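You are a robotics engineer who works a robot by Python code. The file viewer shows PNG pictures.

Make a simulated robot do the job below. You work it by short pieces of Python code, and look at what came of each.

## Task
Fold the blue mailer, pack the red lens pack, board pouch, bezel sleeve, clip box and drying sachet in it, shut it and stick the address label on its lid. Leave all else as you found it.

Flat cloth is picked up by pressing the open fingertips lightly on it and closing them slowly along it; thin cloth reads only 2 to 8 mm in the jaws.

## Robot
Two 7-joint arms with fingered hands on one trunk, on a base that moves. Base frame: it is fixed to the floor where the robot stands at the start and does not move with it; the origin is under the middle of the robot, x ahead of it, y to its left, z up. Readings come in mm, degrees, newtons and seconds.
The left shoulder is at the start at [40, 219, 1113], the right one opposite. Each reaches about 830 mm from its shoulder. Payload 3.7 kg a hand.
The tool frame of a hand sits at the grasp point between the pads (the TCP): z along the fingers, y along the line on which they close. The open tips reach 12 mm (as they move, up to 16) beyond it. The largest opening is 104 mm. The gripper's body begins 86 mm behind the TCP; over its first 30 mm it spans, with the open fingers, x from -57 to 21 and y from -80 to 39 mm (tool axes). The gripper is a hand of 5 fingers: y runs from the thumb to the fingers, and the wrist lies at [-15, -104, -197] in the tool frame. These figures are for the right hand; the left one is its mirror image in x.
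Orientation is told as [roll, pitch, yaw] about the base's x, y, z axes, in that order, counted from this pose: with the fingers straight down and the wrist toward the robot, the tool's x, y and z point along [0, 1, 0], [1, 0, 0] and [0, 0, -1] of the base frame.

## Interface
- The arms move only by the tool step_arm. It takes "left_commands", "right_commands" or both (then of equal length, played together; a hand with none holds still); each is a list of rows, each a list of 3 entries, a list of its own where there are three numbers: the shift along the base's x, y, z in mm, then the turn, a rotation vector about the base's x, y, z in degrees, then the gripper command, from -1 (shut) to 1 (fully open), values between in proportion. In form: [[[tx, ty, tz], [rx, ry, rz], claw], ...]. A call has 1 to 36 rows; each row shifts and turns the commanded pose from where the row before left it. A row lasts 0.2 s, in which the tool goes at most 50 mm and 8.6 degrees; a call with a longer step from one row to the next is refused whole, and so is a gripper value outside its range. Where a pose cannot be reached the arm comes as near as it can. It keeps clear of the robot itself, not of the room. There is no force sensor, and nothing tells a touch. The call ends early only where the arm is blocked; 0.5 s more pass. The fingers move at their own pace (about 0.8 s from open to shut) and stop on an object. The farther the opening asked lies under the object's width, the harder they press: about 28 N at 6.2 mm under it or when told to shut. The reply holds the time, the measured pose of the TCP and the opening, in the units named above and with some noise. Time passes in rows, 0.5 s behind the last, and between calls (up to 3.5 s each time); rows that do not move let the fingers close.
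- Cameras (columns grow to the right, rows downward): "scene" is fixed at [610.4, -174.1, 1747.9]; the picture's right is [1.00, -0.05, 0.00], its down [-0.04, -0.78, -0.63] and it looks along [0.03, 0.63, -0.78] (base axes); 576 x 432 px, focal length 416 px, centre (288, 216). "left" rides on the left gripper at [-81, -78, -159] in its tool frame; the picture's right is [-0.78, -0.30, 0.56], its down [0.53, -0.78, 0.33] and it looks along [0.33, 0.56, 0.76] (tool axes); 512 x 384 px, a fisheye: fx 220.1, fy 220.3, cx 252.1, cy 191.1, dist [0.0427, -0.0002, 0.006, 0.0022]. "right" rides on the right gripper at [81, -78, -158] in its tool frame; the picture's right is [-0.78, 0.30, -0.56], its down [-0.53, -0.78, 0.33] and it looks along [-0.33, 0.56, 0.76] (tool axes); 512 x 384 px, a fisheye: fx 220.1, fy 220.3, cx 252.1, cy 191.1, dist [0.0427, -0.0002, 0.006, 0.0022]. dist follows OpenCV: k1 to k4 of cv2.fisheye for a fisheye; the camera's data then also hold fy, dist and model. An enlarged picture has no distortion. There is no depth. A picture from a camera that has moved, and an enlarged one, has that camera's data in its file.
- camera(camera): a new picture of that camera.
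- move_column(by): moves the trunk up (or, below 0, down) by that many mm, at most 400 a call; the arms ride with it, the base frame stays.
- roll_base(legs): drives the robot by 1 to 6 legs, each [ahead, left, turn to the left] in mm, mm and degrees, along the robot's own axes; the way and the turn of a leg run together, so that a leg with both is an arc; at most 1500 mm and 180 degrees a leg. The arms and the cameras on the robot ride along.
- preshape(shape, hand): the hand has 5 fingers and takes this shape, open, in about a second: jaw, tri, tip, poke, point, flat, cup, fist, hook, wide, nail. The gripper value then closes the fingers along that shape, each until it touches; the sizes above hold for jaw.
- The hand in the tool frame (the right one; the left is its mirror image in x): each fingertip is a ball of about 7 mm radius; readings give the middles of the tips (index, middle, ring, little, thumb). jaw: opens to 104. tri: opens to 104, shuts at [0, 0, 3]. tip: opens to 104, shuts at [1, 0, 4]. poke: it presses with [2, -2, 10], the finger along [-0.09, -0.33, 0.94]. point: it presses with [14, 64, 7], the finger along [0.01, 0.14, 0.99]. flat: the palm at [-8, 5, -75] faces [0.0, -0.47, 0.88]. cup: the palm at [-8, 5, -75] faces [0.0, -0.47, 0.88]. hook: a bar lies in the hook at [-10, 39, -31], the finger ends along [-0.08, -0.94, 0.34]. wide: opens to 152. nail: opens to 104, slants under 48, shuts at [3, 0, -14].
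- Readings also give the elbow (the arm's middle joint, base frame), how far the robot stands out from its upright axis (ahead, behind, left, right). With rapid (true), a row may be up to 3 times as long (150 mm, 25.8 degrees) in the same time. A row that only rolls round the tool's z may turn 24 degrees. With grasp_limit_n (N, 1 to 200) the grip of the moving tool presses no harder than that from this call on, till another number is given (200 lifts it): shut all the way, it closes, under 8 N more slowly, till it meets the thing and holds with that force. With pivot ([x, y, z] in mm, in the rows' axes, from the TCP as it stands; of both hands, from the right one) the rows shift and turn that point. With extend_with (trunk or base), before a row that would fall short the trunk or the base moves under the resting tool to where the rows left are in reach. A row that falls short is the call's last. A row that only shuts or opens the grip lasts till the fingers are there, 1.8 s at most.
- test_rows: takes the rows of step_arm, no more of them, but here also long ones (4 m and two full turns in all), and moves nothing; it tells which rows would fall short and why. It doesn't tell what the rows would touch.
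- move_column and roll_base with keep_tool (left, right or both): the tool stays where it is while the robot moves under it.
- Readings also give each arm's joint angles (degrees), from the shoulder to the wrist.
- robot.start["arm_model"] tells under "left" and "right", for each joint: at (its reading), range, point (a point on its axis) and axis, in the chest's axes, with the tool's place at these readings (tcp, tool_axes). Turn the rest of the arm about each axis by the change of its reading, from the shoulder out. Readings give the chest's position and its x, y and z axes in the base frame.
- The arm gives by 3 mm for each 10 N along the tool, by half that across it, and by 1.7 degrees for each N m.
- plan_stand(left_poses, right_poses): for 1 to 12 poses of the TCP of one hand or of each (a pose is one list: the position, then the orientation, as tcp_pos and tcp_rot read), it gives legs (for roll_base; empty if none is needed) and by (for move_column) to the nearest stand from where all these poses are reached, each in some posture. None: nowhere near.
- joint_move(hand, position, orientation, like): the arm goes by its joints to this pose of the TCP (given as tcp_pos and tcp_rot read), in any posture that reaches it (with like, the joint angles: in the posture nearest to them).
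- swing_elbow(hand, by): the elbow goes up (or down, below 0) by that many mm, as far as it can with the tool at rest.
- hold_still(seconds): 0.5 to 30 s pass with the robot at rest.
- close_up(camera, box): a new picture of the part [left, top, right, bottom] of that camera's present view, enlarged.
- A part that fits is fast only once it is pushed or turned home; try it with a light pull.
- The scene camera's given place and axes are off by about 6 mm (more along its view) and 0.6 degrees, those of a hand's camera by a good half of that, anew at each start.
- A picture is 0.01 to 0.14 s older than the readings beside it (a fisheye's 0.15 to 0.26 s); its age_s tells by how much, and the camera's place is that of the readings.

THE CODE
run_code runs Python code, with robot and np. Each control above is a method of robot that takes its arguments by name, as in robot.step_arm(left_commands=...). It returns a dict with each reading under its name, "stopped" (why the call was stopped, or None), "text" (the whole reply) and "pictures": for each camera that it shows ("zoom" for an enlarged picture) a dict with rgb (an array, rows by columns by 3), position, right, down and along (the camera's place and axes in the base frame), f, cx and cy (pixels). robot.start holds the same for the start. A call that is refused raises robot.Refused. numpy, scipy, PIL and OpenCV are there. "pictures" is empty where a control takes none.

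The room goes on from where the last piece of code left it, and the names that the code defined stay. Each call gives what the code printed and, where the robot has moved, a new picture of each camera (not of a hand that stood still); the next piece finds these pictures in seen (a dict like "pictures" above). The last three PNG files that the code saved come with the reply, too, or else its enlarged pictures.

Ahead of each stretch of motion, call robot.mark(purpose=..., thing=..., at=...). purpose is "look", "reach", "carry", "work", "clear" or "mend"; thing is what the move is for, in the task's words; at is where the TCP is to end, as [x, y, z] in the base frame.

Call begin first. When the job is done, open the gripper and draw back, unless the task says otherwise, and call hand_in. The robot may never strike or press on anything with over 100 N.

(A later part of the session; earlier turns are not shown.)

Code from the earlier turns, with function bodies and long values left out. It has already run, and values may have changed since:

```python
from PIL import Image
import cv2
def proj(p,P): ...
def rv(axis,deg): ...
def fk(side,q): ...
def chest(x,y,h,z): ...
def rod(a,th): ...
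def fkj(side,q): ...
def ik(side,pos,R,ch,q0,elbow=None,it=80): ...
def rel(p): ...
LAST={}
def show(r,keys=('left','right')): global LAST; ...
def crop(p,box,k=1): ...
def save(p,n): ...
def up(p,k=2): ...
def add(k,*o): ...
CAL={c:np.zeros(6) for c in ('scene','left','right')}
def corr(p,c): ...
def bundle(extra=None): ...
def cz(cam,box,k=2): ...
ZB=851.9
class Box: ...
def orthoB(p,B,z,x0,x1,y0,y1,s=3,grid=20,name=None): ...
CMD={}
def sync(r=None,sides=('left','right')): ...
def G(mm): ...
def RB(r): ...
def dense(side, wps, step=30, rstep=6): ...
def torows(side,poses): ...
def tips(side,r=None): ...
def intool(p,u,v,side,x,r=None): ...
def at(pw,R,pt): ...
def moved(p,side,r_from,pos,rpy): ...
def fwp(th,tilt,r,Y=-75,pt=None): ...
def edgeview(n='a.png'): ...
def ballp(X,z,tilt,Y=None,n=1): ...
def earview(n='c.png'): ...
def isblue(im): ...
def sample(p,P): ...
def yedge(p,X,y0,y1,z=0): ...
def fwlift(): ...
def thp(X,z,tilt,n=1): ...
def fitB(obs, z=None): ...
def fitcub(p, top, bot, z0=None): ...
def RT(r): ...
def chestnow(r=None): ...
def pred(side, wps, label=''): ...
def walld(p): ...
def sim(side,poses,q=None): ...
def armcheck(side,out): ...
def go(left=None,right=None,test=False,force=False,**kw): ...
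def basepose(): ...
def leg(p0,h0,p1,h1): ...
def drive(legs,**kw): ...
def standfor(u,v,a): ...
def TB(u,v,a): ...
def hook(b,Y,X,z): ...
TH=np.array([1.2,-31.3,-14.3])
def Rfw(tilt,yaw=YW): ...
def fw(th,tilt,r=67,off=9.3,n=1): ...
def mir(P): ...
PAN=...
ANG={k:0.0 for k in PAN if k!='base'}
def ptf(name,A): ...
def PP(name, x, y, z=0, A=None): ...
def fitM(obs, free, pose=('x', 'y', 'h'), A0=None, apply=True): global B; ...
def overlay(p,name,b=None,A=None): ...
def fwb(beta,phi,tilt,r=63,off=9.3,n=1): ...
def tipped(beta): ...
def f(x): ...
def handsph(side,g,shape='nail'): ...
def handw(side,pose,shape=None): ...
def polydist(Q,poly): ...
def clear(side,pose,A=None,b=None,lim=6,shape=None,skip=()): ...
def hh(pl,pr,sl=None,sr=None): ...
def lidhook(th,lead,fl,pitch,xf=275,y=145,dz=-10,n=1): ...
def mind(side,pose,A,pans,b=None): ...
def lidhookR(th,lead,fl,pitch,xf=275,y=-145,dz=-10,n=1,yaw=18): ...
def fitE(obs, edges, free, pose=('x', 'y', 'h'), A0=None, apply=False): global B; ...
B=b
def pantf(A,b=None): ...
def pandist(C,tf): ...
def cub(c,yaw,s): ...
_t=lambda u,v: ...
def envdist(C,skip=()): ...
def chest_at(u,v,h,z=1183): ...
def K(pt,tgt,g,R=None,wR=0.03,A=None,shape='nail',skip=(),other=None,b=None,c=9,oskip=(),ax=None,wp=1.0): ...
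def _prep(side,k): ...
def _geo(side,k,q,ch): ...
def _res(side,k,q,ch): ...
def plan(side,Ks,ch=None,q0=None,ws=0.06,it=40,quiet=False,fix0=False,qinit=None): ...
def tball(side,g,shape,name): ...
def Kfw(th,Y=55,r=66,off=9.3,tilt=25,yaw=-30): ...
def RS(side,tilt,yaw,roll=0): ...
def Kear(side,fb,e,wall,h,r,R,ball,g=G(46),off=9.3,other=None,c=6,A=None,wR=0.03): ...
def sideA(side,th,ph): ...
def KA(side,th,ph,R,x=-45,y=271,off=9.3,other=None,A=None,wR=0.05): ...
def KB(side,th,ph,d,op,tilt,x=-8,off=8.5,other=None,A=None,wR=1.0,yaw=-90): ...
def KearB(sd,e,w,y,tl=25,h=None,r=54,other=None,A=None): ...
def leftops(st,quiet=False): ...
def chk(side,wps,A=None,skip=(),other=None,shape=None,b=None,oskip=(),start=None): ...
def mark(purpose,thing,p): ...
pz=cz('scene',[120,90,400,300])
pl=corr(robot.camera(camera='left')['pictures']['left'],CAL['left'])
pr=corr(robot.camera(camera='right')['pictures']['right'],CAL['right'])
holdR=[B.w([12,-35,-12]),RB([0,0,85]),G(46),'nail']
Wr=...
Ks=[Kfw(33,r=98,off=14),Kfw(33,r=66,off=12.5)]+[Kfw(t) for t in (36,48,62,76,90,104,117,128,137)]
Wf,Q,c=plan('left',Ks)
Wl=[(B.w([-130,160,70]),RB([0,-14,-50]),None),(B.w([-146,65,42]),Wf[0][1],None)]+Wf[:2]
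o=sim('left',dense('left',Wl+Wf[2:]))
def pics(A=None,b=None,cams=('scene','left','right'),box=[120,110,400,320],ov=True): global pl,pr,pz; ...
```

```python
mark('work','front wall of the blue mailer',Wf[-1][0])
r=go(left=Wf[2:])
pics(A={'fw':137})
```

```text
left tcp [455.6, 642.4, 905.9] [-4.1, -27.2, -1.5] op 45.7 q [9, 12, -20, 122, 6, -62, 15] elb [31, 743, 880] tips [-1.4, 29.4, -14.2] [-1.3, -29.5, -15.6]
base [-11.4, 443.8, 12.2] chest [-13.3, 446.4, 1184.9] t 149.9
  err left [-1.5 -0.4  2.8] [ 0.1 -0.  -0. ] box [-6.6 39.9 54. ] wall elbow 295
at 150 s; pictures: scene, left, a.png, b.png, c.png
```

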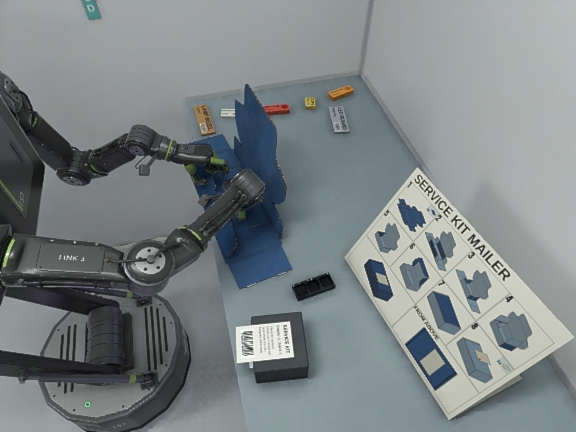

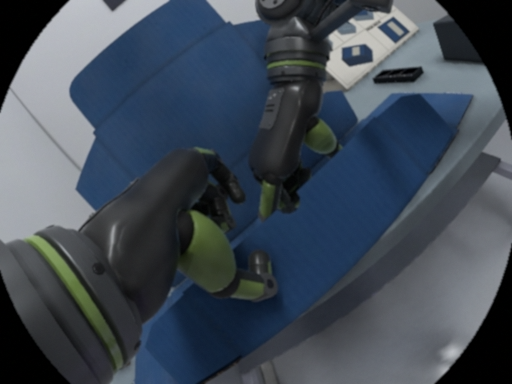

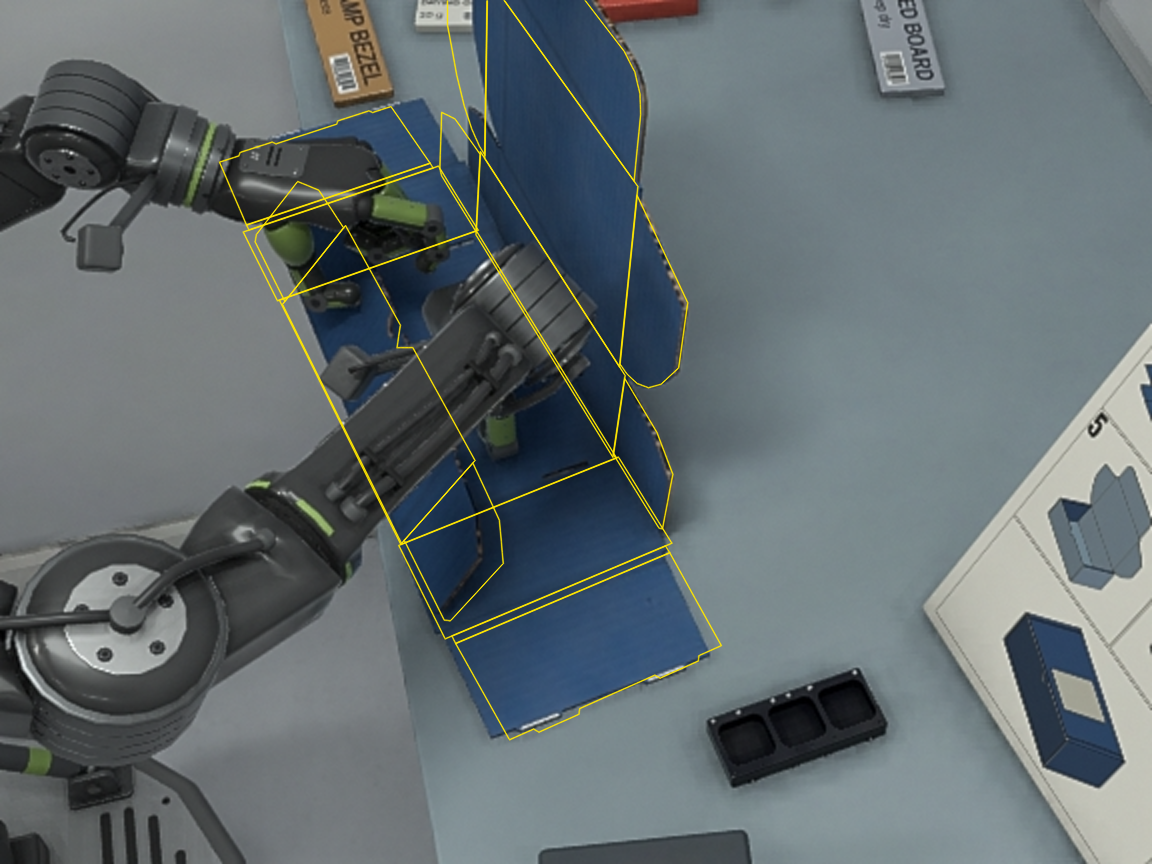

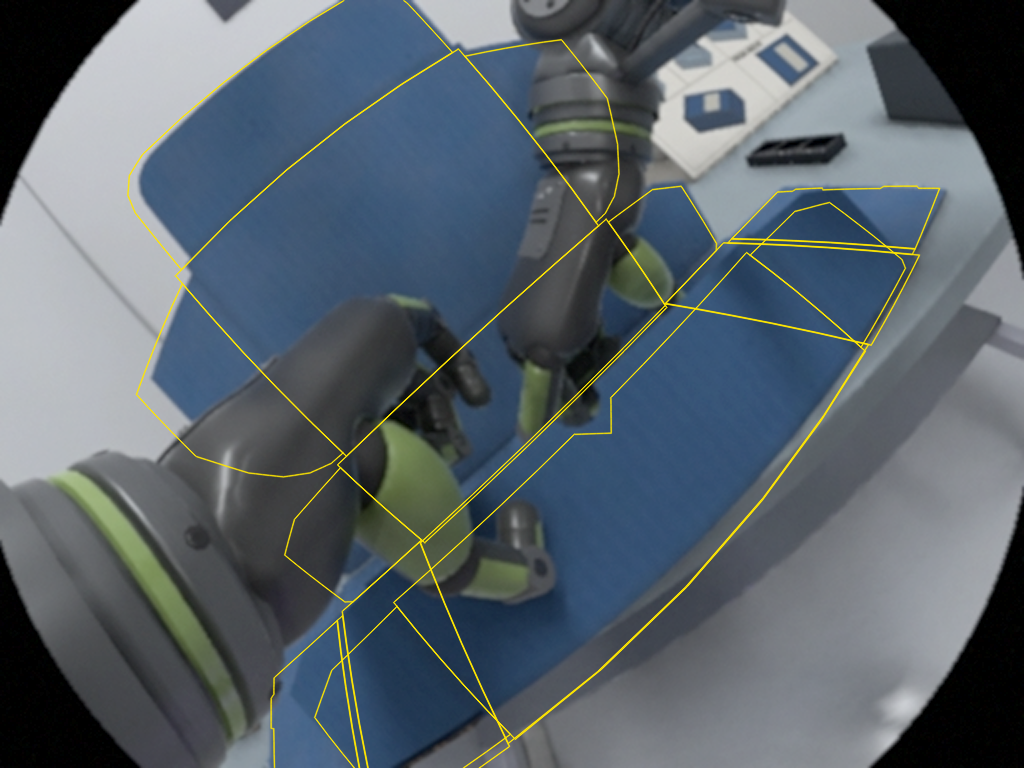

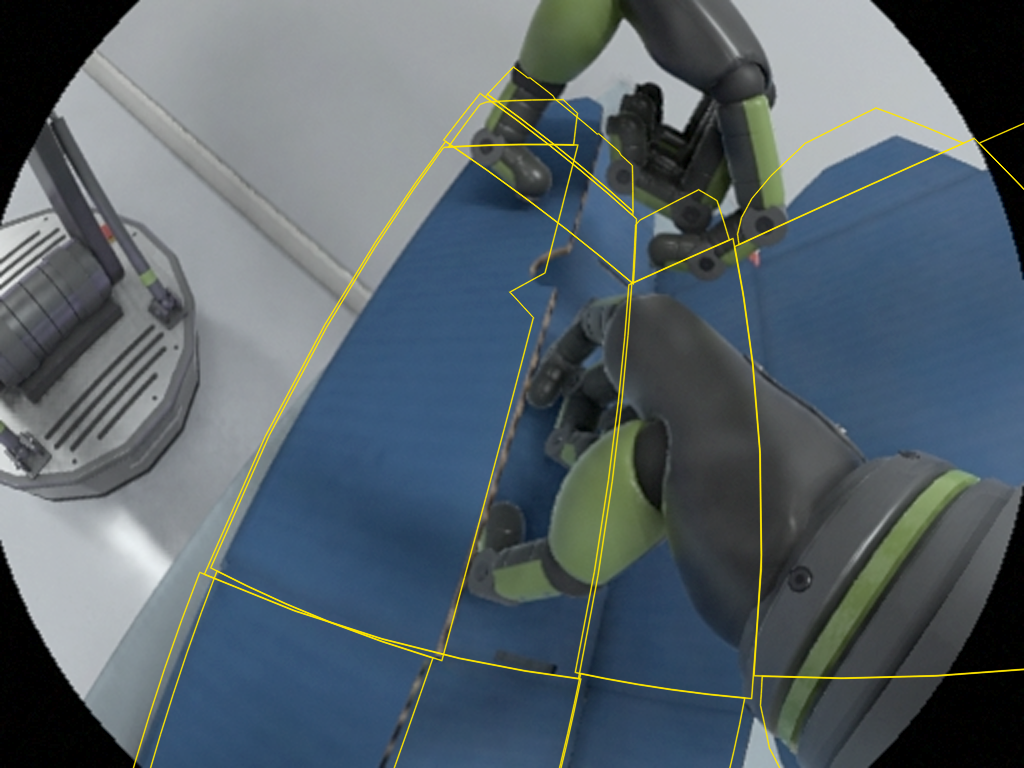

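```python
obs=[(pz,493,738,'iR',-70.5,-281.4),(pz,709,654,'iR',70.5,-281.4),(pz,423,99,'iL',70.5,281.4),(pz,434,631,'sR',-78,-199.3),(pz,470,105,'eBL',136.7,190),(pz,482,560,'eFR',-136.7,-190,-1.5),
(pl,946/2,190/2,'iR',-70.5,-281.4),(pl,152/2,378/2,'lfL',273.6,179),(pl,832/2,190/2,'eFR',-136.7,-190,-3),(pr,897/2,136/2,'lfL',273.6,179),(pr,556/2,288/2,'fw',-154.3,-11.3,-1.5),(pr,570/2,248/2,'fw',-154.3,11.3,-1.5)]
ed=[(pr,493/2,490/2,'fw',(-154.3,-11.3),(-154.3,-118)),(pr,455/2,615/2,'fw',(-154.3,-11.3),(-154.3,-118)),(pl,680/2,555/2,'base',(-78,120),(-78,-120),-1.5)]
b,a=fitE(obs,ed[:2],['fw','bw'],A0={'fw':130})
overlay(pz,'a.png',b=b,A=a)
print(b.l(CMD['left'][0]+CMD['left'][1]@TH), b.l(CMD['right'][0]))
```

```text
{'x': 486.3, 'y': 614.7, 'h': 20.5, 'fw': 128.0, 'bw': 81.1} T [71.9 -0.1  3. ] 8.6 res [[-1, -3], [2, -1], [2, -1], [2, 0], [1, 1], [1, -4], [1, 1], [0, 1], [3, 1], [-3, 0], [-3, 3], [-3, 3]] [-3, -5]
[-48.5  51.5  49.5] [  4.2 -36.8 -12. ]
at 150 s; pictures: a.png
```

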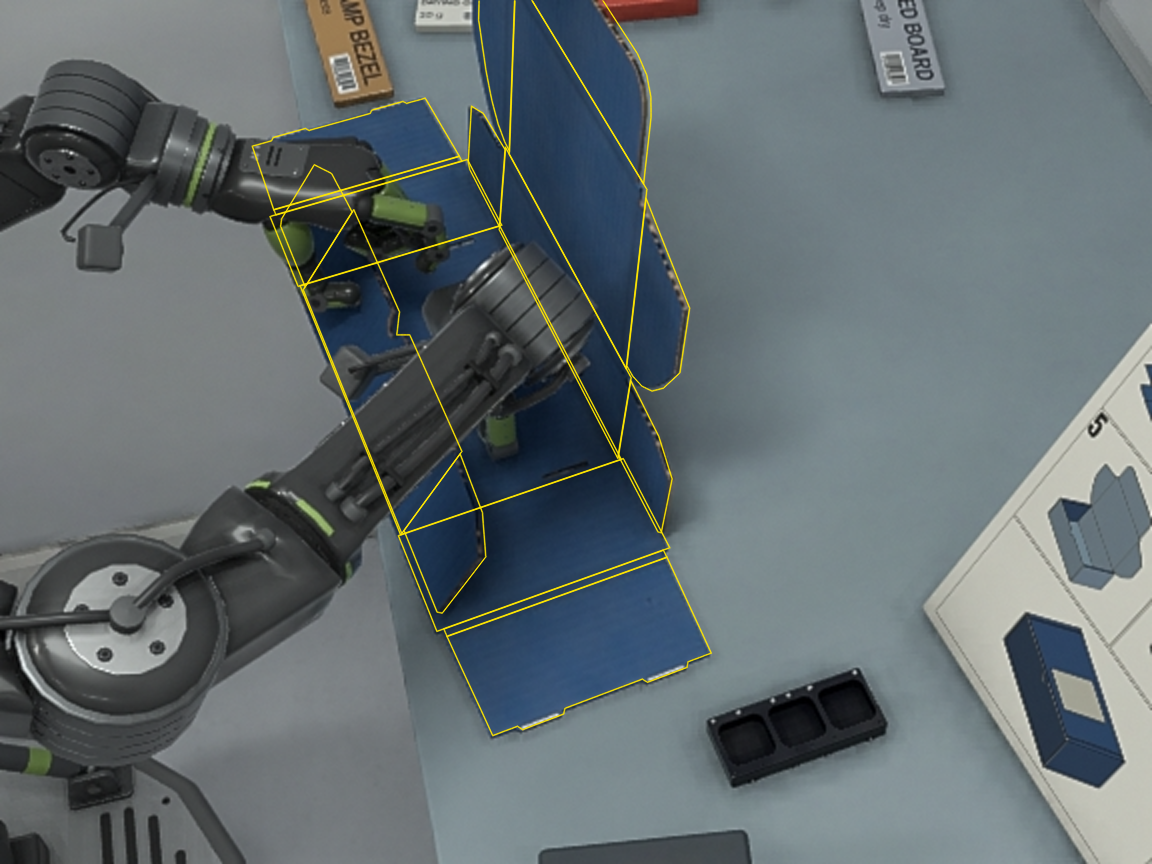

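```python
B=b; holdR=[CMD['right'][0].copy(),CMD['right'][1],G(46),'nail']
Rc=CMD['left'][1]
def tw(th,r,Y=52,off=9.3,R=None): R=Rc if R is None else R; return (at(B.w(PP('fw',-76.5-r,Y,-1.5-off,{'fw':th})),R,TH),R,None)
W=[tw(134,60),tw(141,62)]
chk('left',W,A=[{'fw':134},{'fw':141}],skip=('tb',),other=holdR)
print(clear('right',holdR[:3],{'fw':141},lim=15,skip=('tb','ib','tip','idip')))
mark('work','front wall of the blue mailer',W[-1][0])
r=go(left=W)
pics(A={'fw':138},cams=('scene','right'))
```

```text
l 0 [-11, 37, 50] (14.1, 'tip', 'fw') (40.3, 'tip', 'table') 20
  l 1 [-3, 37, 46] (11.9, 'tip', 'fw') (36.9, 'tip', 'table') 20
[(5.7, 'tmp', 'fw'), (6.3, 'im', 'fw'), (6.3, 'then', 'fw'), (10.7, 'imcp', 'fw'), (12.0, 'mpip', 'base')]
left tcp [467.1, 647.6, 901.4] [-4.3, -27.3, -1.5] op 46.7 q [10, 12, -20, 119, 7, -60, 14] elb [40, 743, 882] tips [-1.4, 29.4, -14.2] [-1.7, -30.6, -14.9]
base [-11.5, 443.8, 12.2] chest [-14.6, 445.7, 1183.4] t 150.7
  err left [-3.3 -0.7  3.1] [-0.1 -0.1 -0.1] box [-6.5 37.6 49.5] wall elbow 298
at 151 s; pictures: scene, left, a.png, c.png
```

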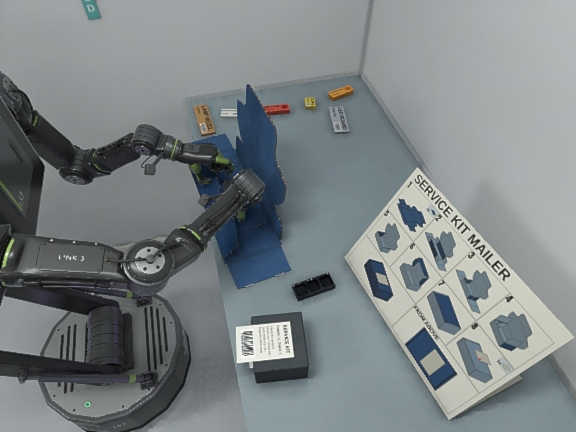

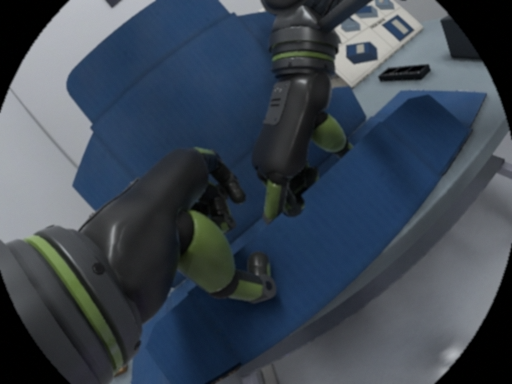

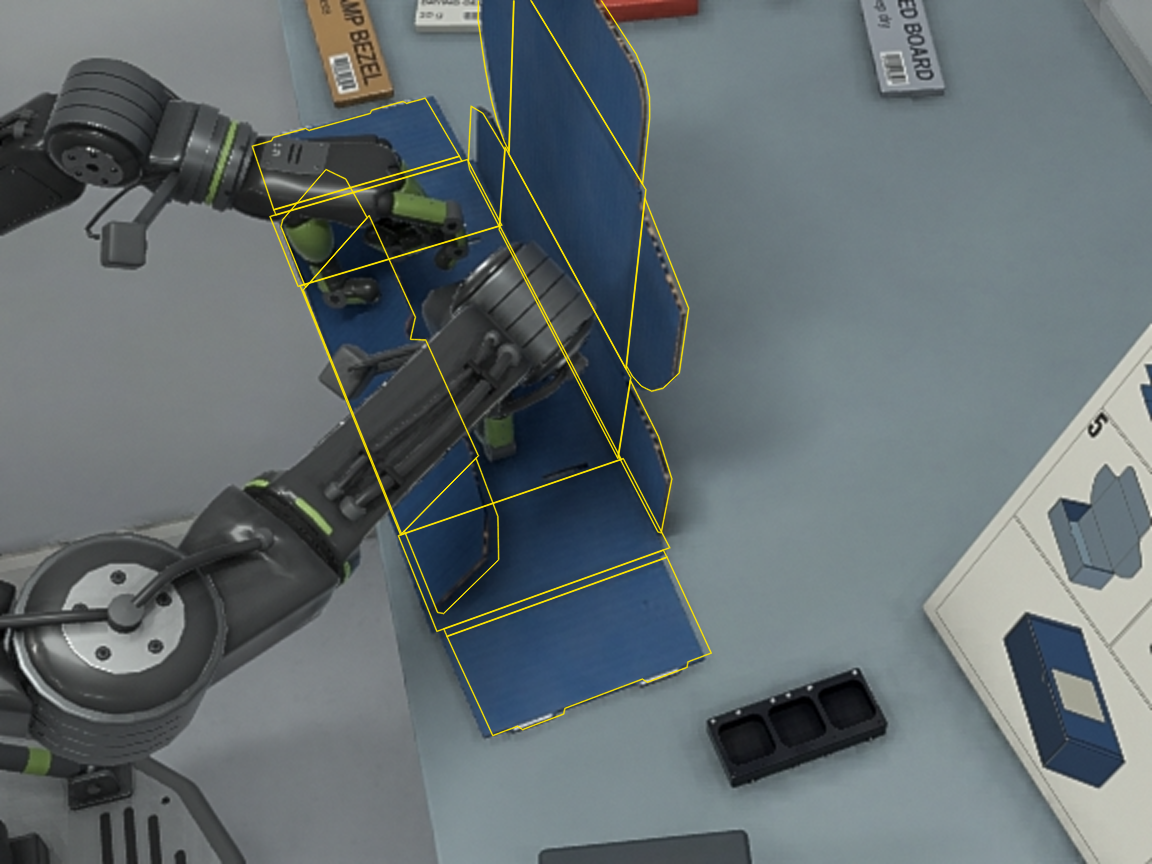

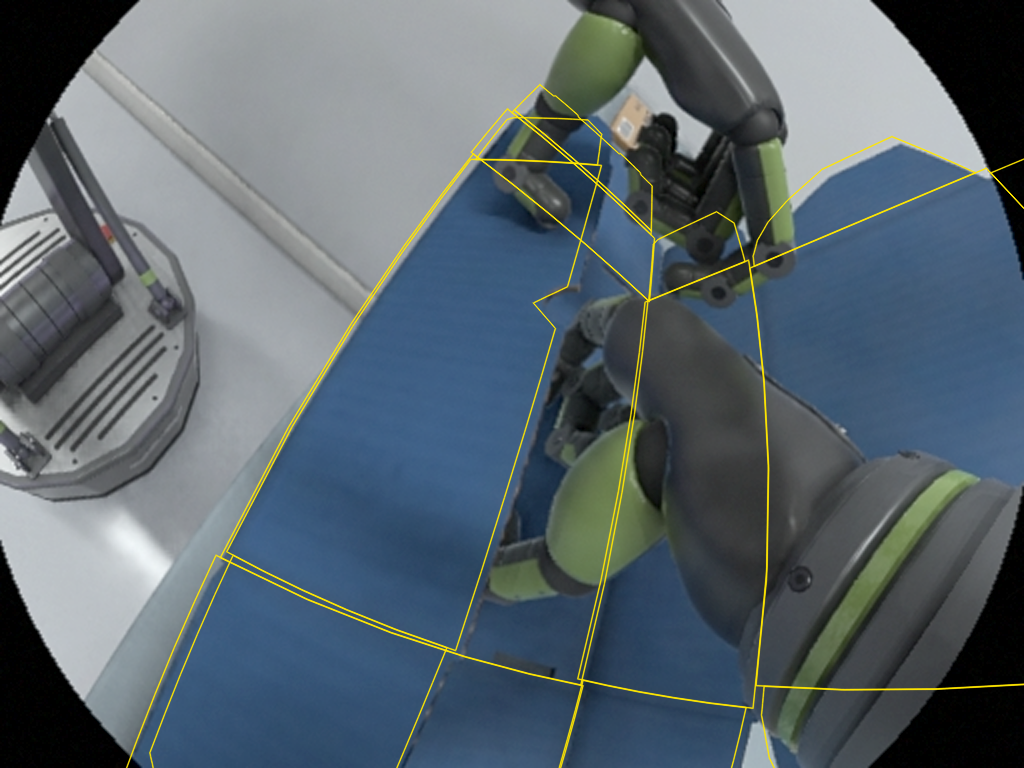

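```python
B=Box([B.c[0]+0.8,B.c[1]+0.3,ZB],B.h-0.7)
sd='left'
KsE=[Kear(sd,'F',0,76,50,50,RS(sd,25,-32),'tb',other=holdR,off=11)]
We,Q,c=plan(sd,KsE)
W=[tw(122,63),tw(106,64),tw(90,64,Y=58),tw(78,60,Y=85,off=11),We[0]]
chk('left',W,A=[{'fw':122},{'fw':106},{'fw':90},{'fw':84},{'fw':84}],skip=('tb',),other=holdR)
mark('reach','front left ear of the blue mailer',W[-1][0])
r=go(left=W)
pics(A={'fw':84})
```

```text
tcp [-69, 154, 41] z [0.32, -0.11, -0.94] y [0.84, -0.42, 0.34] q [-2, 32, -7, 132, 25, -64, 10] e0 mt/eFL 10 ib/table 60 oh 112
cost 0.5
  l 0 [-20, 37, 59] (2.8, 'tip', 'fw') (40.0, 'tip', 'table') 21
  l 1 [-37, 37, 64] (16.7, 'mdip', 'fw') (52.8, 'tip', 'table') 23
  l 2 [-55, 43, 64] (16.0, 'mdip', 'fw') (61.7, 'tip', 'table') 29
  l 3 [-69, 70, 57] (7.4, 'mdip', 'fw') (69.3, 'tip', 'table') 41
  l 4 [-69, 154, 41] (4.6, 'mdip', 'eFL') (60.0, 'ib', 'table') 64
left tcp [367.9, 737.8, 895.8] [2.1, -19.5, -6.6] op 45.4 q [-2, 32, -7, 133, 24, -65, 11] elb [-44, 832, 916] tips [-1.4, 29.4, -14.2] [-1.7, -30.6, -14.9]
base [-11.5, 443.8, 12.2] chest [-14.5, 447.3, 1185.8] t 153.0
  err left [-1.9  1.8  3.1] [-0.2  0.1  0.2] box [-70.6 155.9  43.9] wall elbow 193
at 153 s; pictures: scene, left, a.png, b.png, c.png
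```

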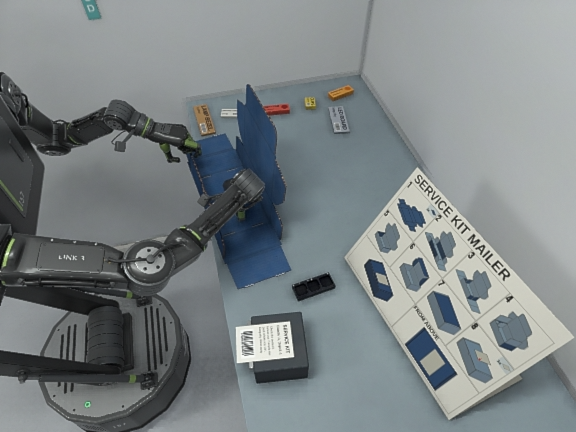

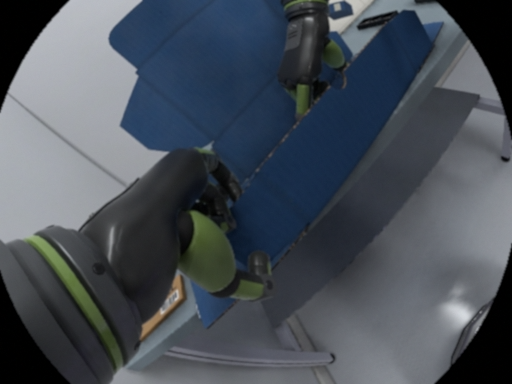

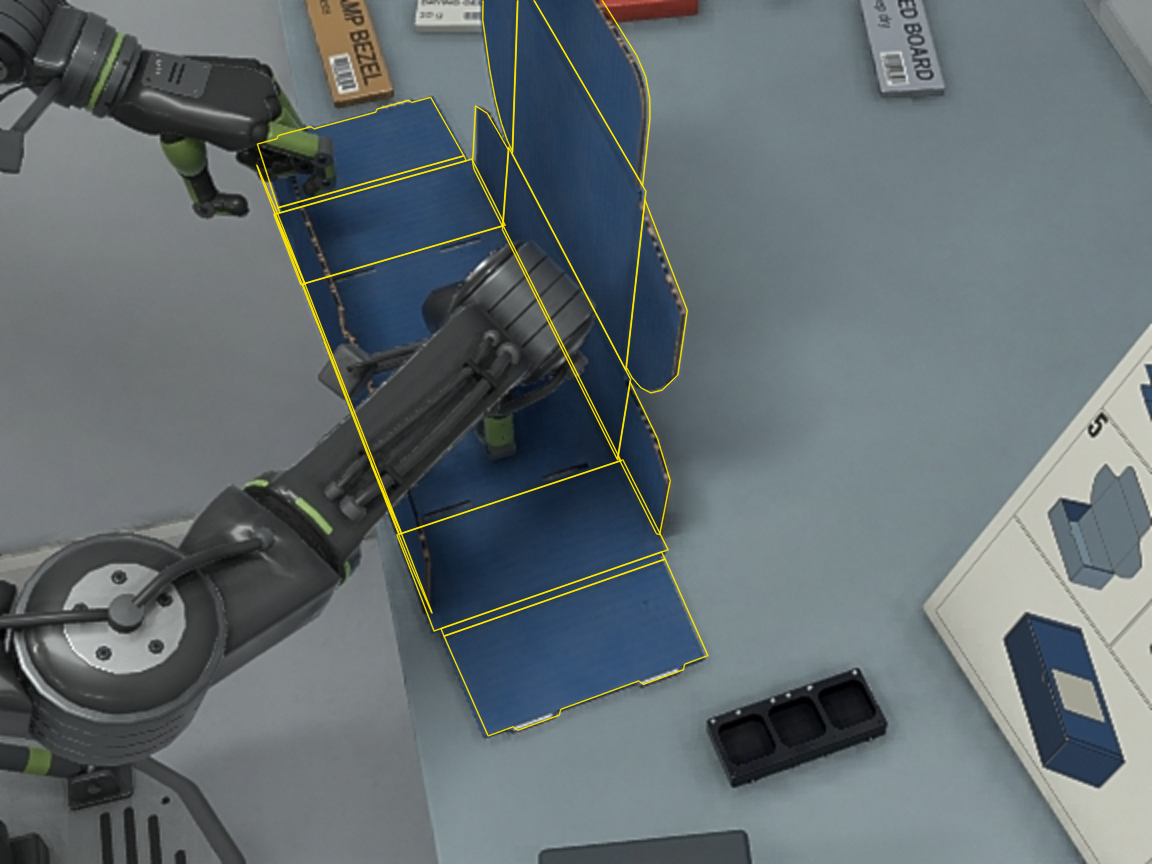

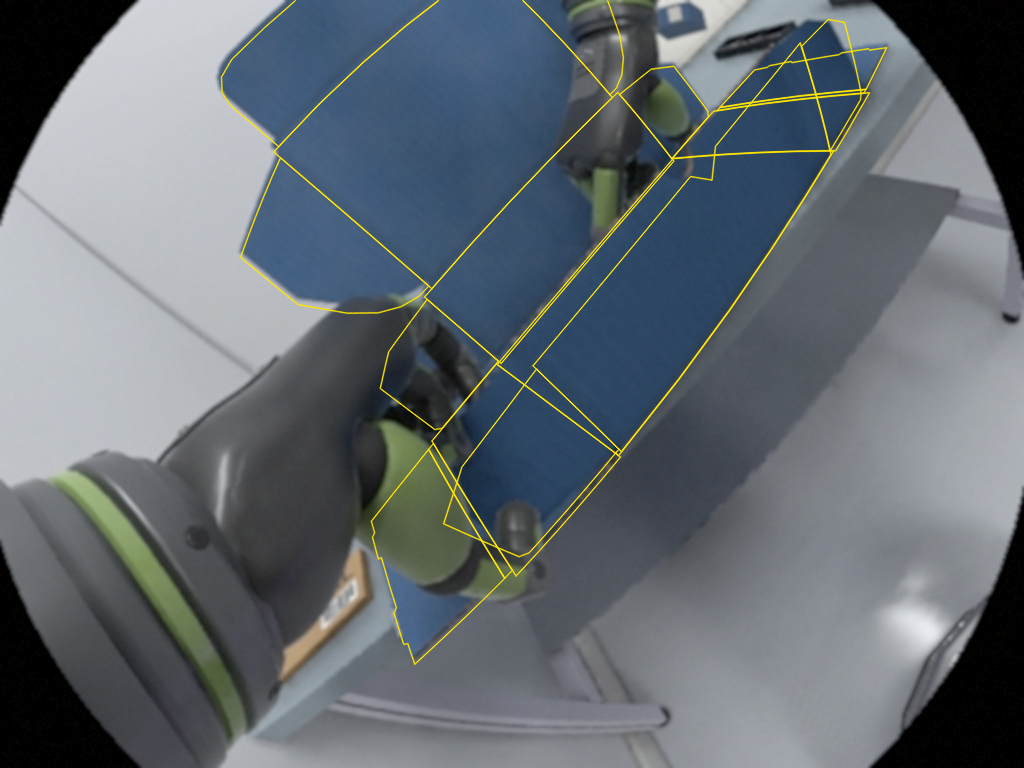

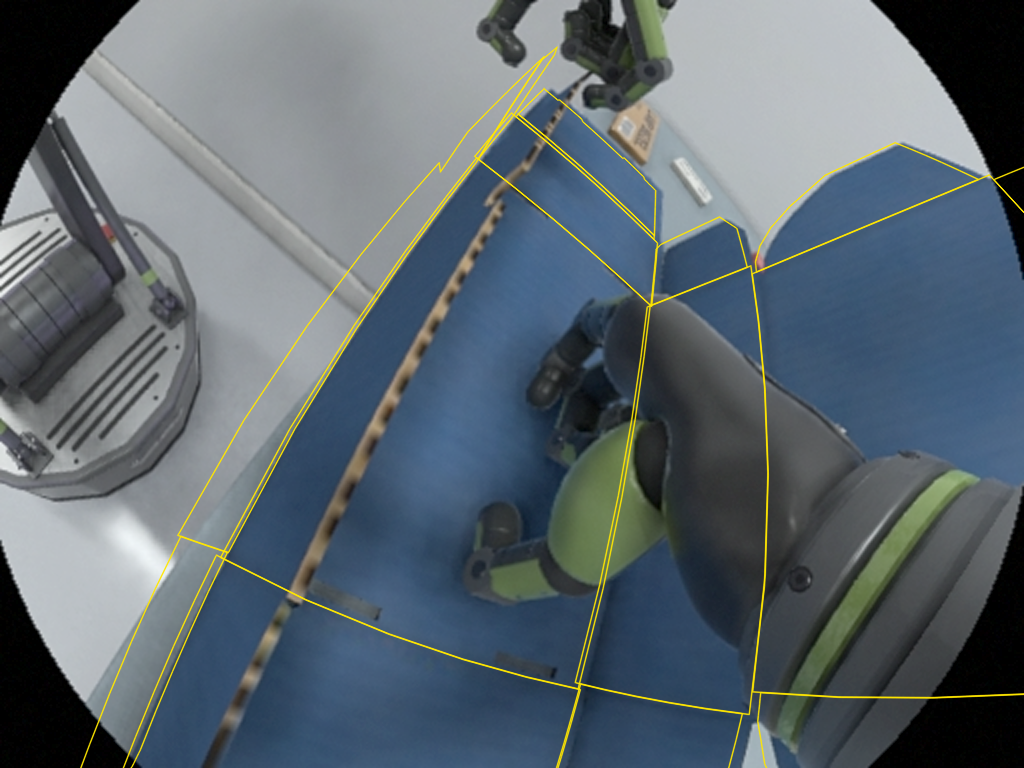

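```python
obs=[(pz,487,737,'iR',-70.5,-281.4),(pz,706,656,'iR',70.5,-281.4),(pz,431,97,'iL',70.5,281.4),(pz,434,631,'sR',-78,-199.3),(pz,476,106,'eBL',136.7,190),
(pl,886/2,48/2,'iR',-70.5,-281.4),(pl,241/2,255/2,'lfL',273.6,179),(pl,415/2,663/2,'iL',-70.5,281.4),(pr,899/2,143/2,'lfL',273.6,179),(pr,501/2,203/2,'fw',-154.3,-11.3,-1.5),(pr,526/2,166/2,'fw',-154.3,11.3,-1.5),(pr,296/2,596/2,'fw',-154.3,-118,-1.5),(pl,830/2,22/2,'eFR',-136.7,-190,-3)]
ed=[(pr,400/2,380/2,'fw',(-154.3,-11.3),(-154.3,-118)),(pz,335,295,'fw',(-154.3,11.3),(-154.3,118)),(pz,296,185,'eFL',(-152,118),(-149,165)),(pr,230/2,710/2,'eFR',(-152,-118),(-149,-165))]
b,a=fitE(obs,ed,['fw','bw','eFL'],A0={'fw':100})
print(clear('left',[np.array(LAST['left_tcp_pos']),CMD['left'][1],G(46)],a,b=b,lim=12))
z=cz('right',[230,0,360,100]); Image.fromarray(z['rgb']).save('c.png')
```

```text
{'x': 487.2, 'y': 615.0, 'h': 19.7, 'fw': 100.2, 'bw': 80.9, 'eFL': 2.6} T [72.8 -0.   3. ] 7.8 res [[0, -1], [1, 0], [0, 0], [-1, 0], [0, -1], [0, -1], [0, 1], [-1, 0], [-2, 0], [-3, 2], [-5, 3], [-2, -1], [-2, 2]] [-2, -4, 0, 2]
[(3.7, 'mdip', 'eFL'), (3.8, 'mm', 'eFL'), (4.0, 'ib', 'eFL'), (10.8, 'mpip', 'eFL')]
at 153 s; pictures: c.png
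```

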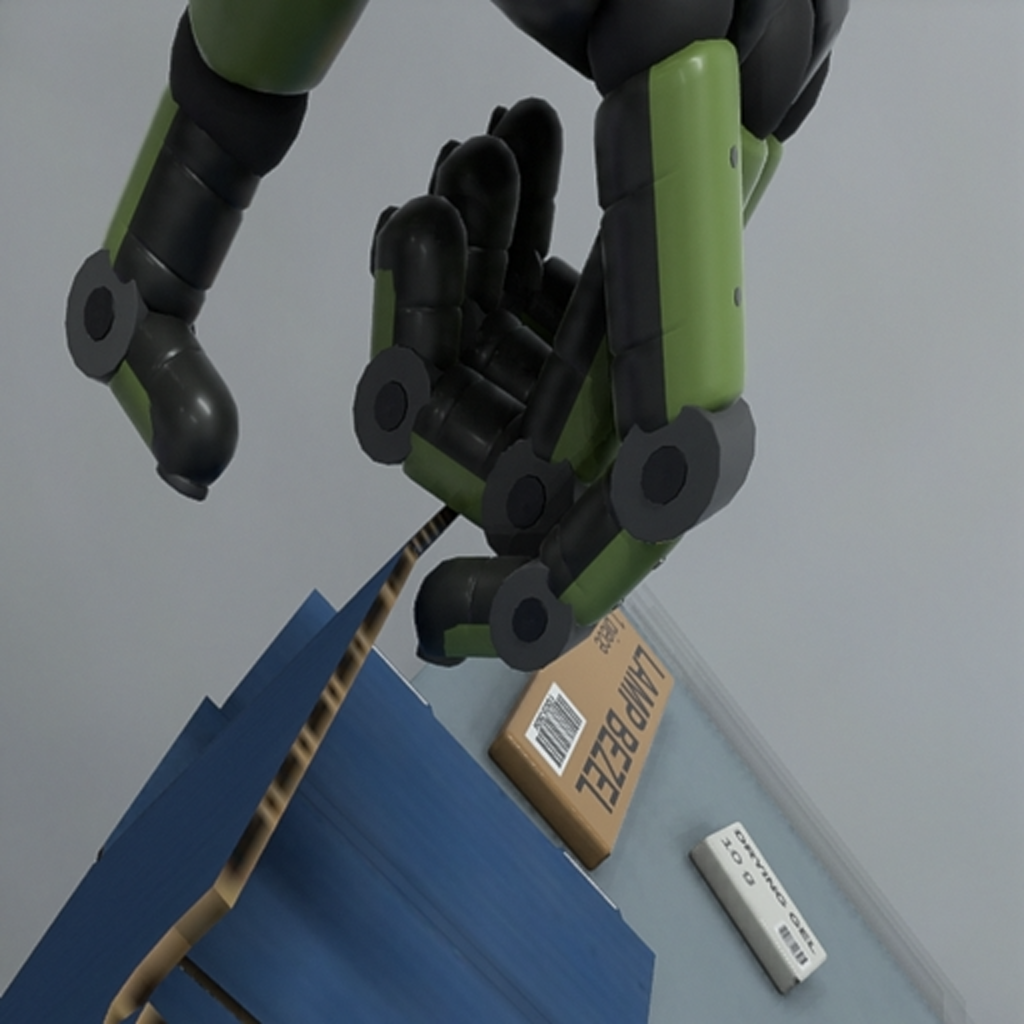

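```python
B=b; ANG['fw']=100.2; ANG['bw']=81
def Kpull(th,Y=102,r=69,off=8.7,tilt=12):
    return K(tball('left',G(46),'nail','ib'),B.w(PP('fw',-76.5-r,Y,-1.5+off,{'fw':th})),G(46),RS('left',tilt,-25),A={'fw':th},skip=('ib',),other=holdR,c=3,wR=0.15)
Wp,Q,c=plan('left',[Kpull(100,Y=112,off=11),Kpull(92),Kpull(81)])
We,Q,c=plan('left',[Kear('left','F',0,84,50,50,RS('left',22,-32),'tb',other=holdR,off=13)],q0=Q[-1])
chk('left',Wp+We,A=[{'fw':100},{'fw':92},{'fw':81},{'fw':86}],other=holdR)
print(armcheck('left',sim('left',dense('left',Wp+We))))
```

```text
tcp [-79, 125, 47] z [0.13, -0.03, -0.99] y [0.89, -0.44, 0.13] q [12, 28, -16, 130, 24, -86, 14] e0 mm/eFL 2 idip/table 71 oh 85
tcp [-90, 116, 50] z [0.1, -0.01, -0.99] y [0.88, -0.47, 0.09] q [13, 28, -18, 132, 25, -89, 14] e0 mm/fw 1 idip/table 73 oh 82
tcp [-104, 115, 51] z [0.06, -0.08, -0.99] y [0.88, -0.47, 0.09] q [11, 28, -15, 133, 29, -89, 15] e0 mm/fw 3 idip/table 74 oh 90
cost 6.0
tcp [-66, 153, 39] z [0.21, -0.07, -0.98] y [0.86, -0.46, 0.22] q [5, 32, -9, 129, 29, -74, 8] e0 mt/eFL 8 ib/table 55 oh 105
cost 0.2
  l 0 [-79, 125, 47] (-0.6, 'mdip', 'eFL') (60.2, 'ib', 'table') 85
  l 1 [-90, 116, 50] (0.2, 'ib', 'fw') (61.4, 'ib', 'table') 82
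  l 2 [-104, 115, 51] (0.2, 'ib', 'fw') (64.2, 'ib', 'table') 85
  l 3 [-66, 153, 39] (-1.3, 'mdip', 'eFL') (55.4, 'ib', 'table') 91
{'err': np.float64(0.006547745634623731), 'wall': np.float64(191.9792312310346), 'table': np.float64(201.20044069587246), 'disp': np.float64(430.5665512211511), 'card': np.float64(571.6841616061254), 'q': array([  5.,  32.,  -9., 129.,  29., -73.,   9.]), 'elbowT': array([-372.,  323.,   70.])}
at 153 s; pictures: none, as the robot has not moved
```

```python
Wp,Q,c=plan('left',[Kpull(100,Y=112,off=11,tilt=5),Kpull(92,tilt=3),Kpull(81,tilt=3)])
We,Q,c=plan('left',[Kear('left','F',0,84,55,50,RS('left',18,-32),'tb',other=holdR,off=13)],q0=Q[-1])
Wp[0]=(Wp[0][0]+[0,0,1.5],)+Wp[0][1:]
chk('left',Wp+We,A=[{'fw':100},{'fw':92},{'fw':81},{'fw':86}],other=holdR)
mark('mend','front wall of the blue mailer',Wp[-1][0])
r=go(left=Wp)
pics(A={'fw':81},cams=('scene','right'))
```

```text
tcp [-80, 124, 49] z [0.06, -0.02, -1.0] y [0.9, -0.42, 0.06] q [15, 28, -17, 129, 26, -91, 16] e0 mm/eFL 3 idip/table 70 oh 84
tcp [-92, 116, 53] z [0.02, 0.01, -1.0] y [0.89, -0.45, 0.01] q [17, 27, -19, 130, 27, -96, 17] e0 mm/fw 2 idip/table 71 oh 81
tcp [-106, 115, 54] z [0.01, -0.02, -1.0] y [0.9, -0.44, 0.01] q [16, 27, -18, 132, 28, -96, 19] e0 mm/fw 4 idip/table 72 oh 89
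cost 1.3
tcp [-67, 154, 42] z [0.15, -0.02, -0.99] y [0.88, -0.45, 0.15] q [9, 32, -12, 129, 28, -81, 11] e0 mt/eFL 12 ib/table 56 oh 105
cost 0.3
  l 0 [-80, 124, 50] (-0.6, 'mdip', 'eFL') (60.3, 'ib', 'table') 85
  l 1 [-92, 116, 53] (0.2, 'ib', 'fw') (62.4, 'ib', 'table') 81
  l 2 [-106, 115, 54] (0.2, 'ib', 'fw') (64.2, 'ib', 'table') 84
  l 3 [-67, 154, 42] (1.2, 'mdip', 'eFL') (56.1, 'ib', 'table') 90
left tcp [347.2, 687.4, 906.5] [-0.4, -0.8, -6.3] op 45.6 q [16, 27, -18, 133, 27, -97, 19] elb [42, 824, 917] tips [-1.1, 30.4, -13.7] [-1.7, -30.6, -14.9]
base [-11.5, 443.8, 12.2] chest [-14.2, 447.5, 1185.8] t 154.5
  err left [-1.9 -0.2  1. ] [ 0.3 -0.1  0. ] box [-107.5  115.4   54.6] wall elbow 219
at 154 s; pictures: scene, left, a.png, c.png
```

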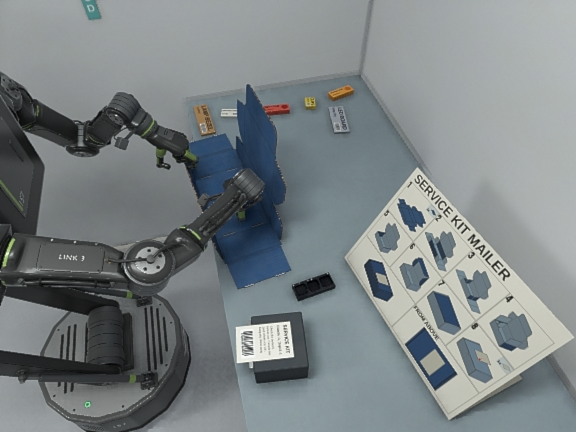

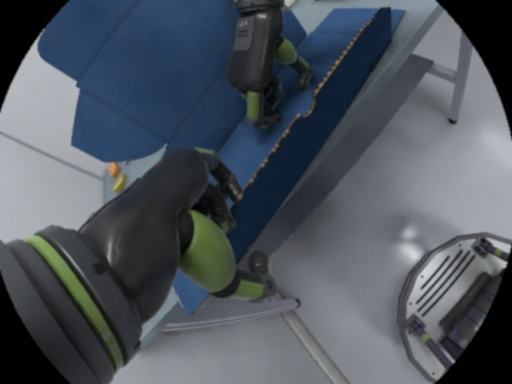

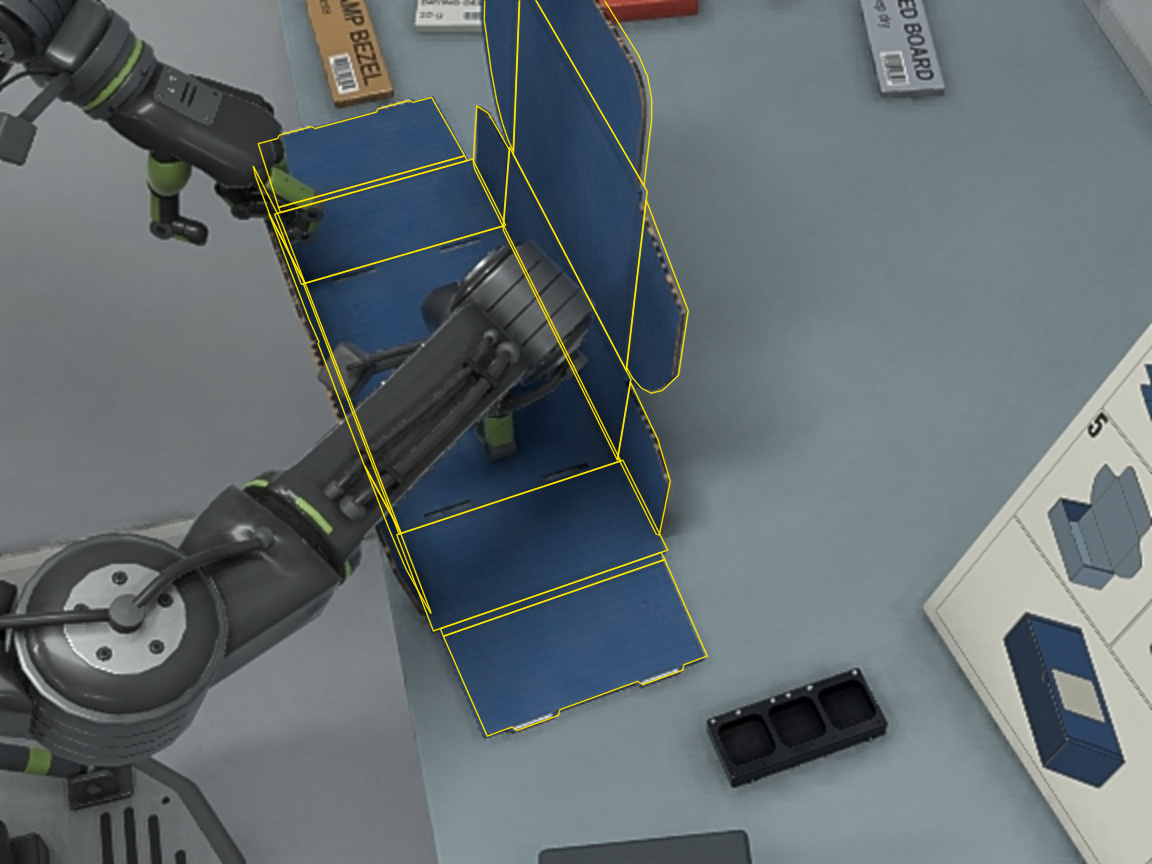

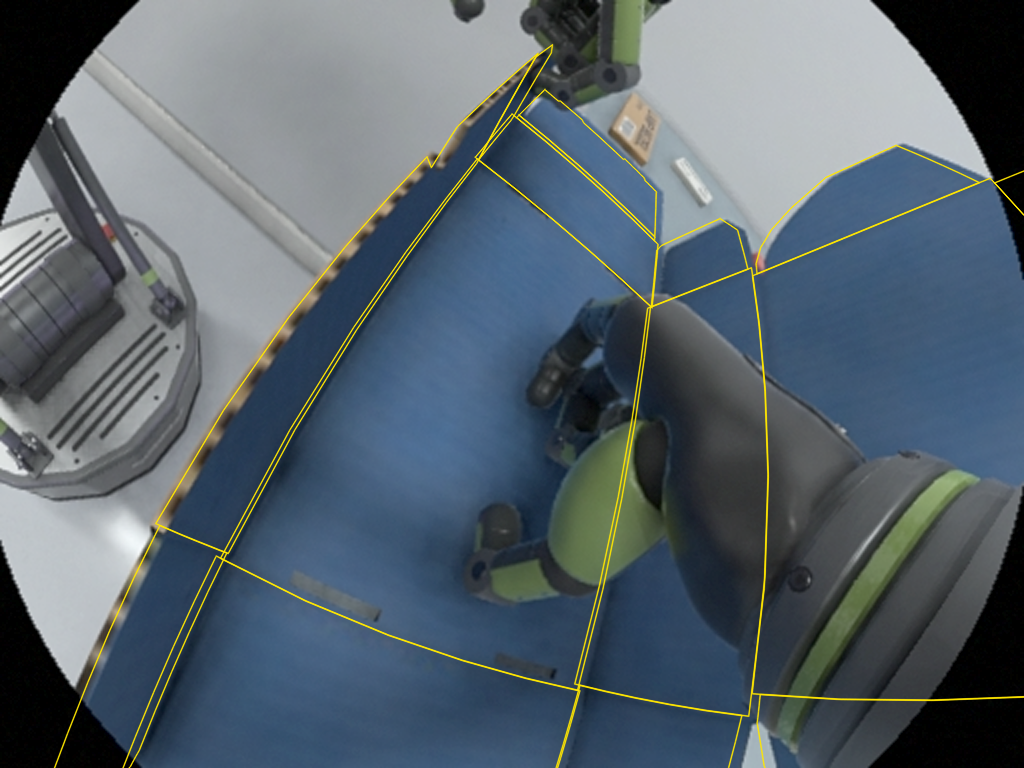

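```python
mark('reach','front left ear of the blue mailer',We[0][0])
r=go(left=[(Wp[0][0]+B.R@[0,3,0],Wp[0][1],None)])
pics(A={'fw':90},cams=('scene','right'))
```

```text
left tcp [367.5, 708.8, 903.2] [0.4, -3.1, -5.4] op 44.6 q [16, 28, -16, 130, 27, -92, 17] elb [34, 829, 917] tips [-1.1, 30.4, -13.8] [-1.7, -30.6, -14.9]
base [-11.5, 443.8, 12.2] chest [-14.1, 447.6, 1185.8] t 155.1
  err left [-1.5  0.7  1. ] [-0.1  0.4  0. ] box [-81.1 128.7  51.3] wall elbow 212
at 155 s; pictures: scene, left, a.png, c.png
```

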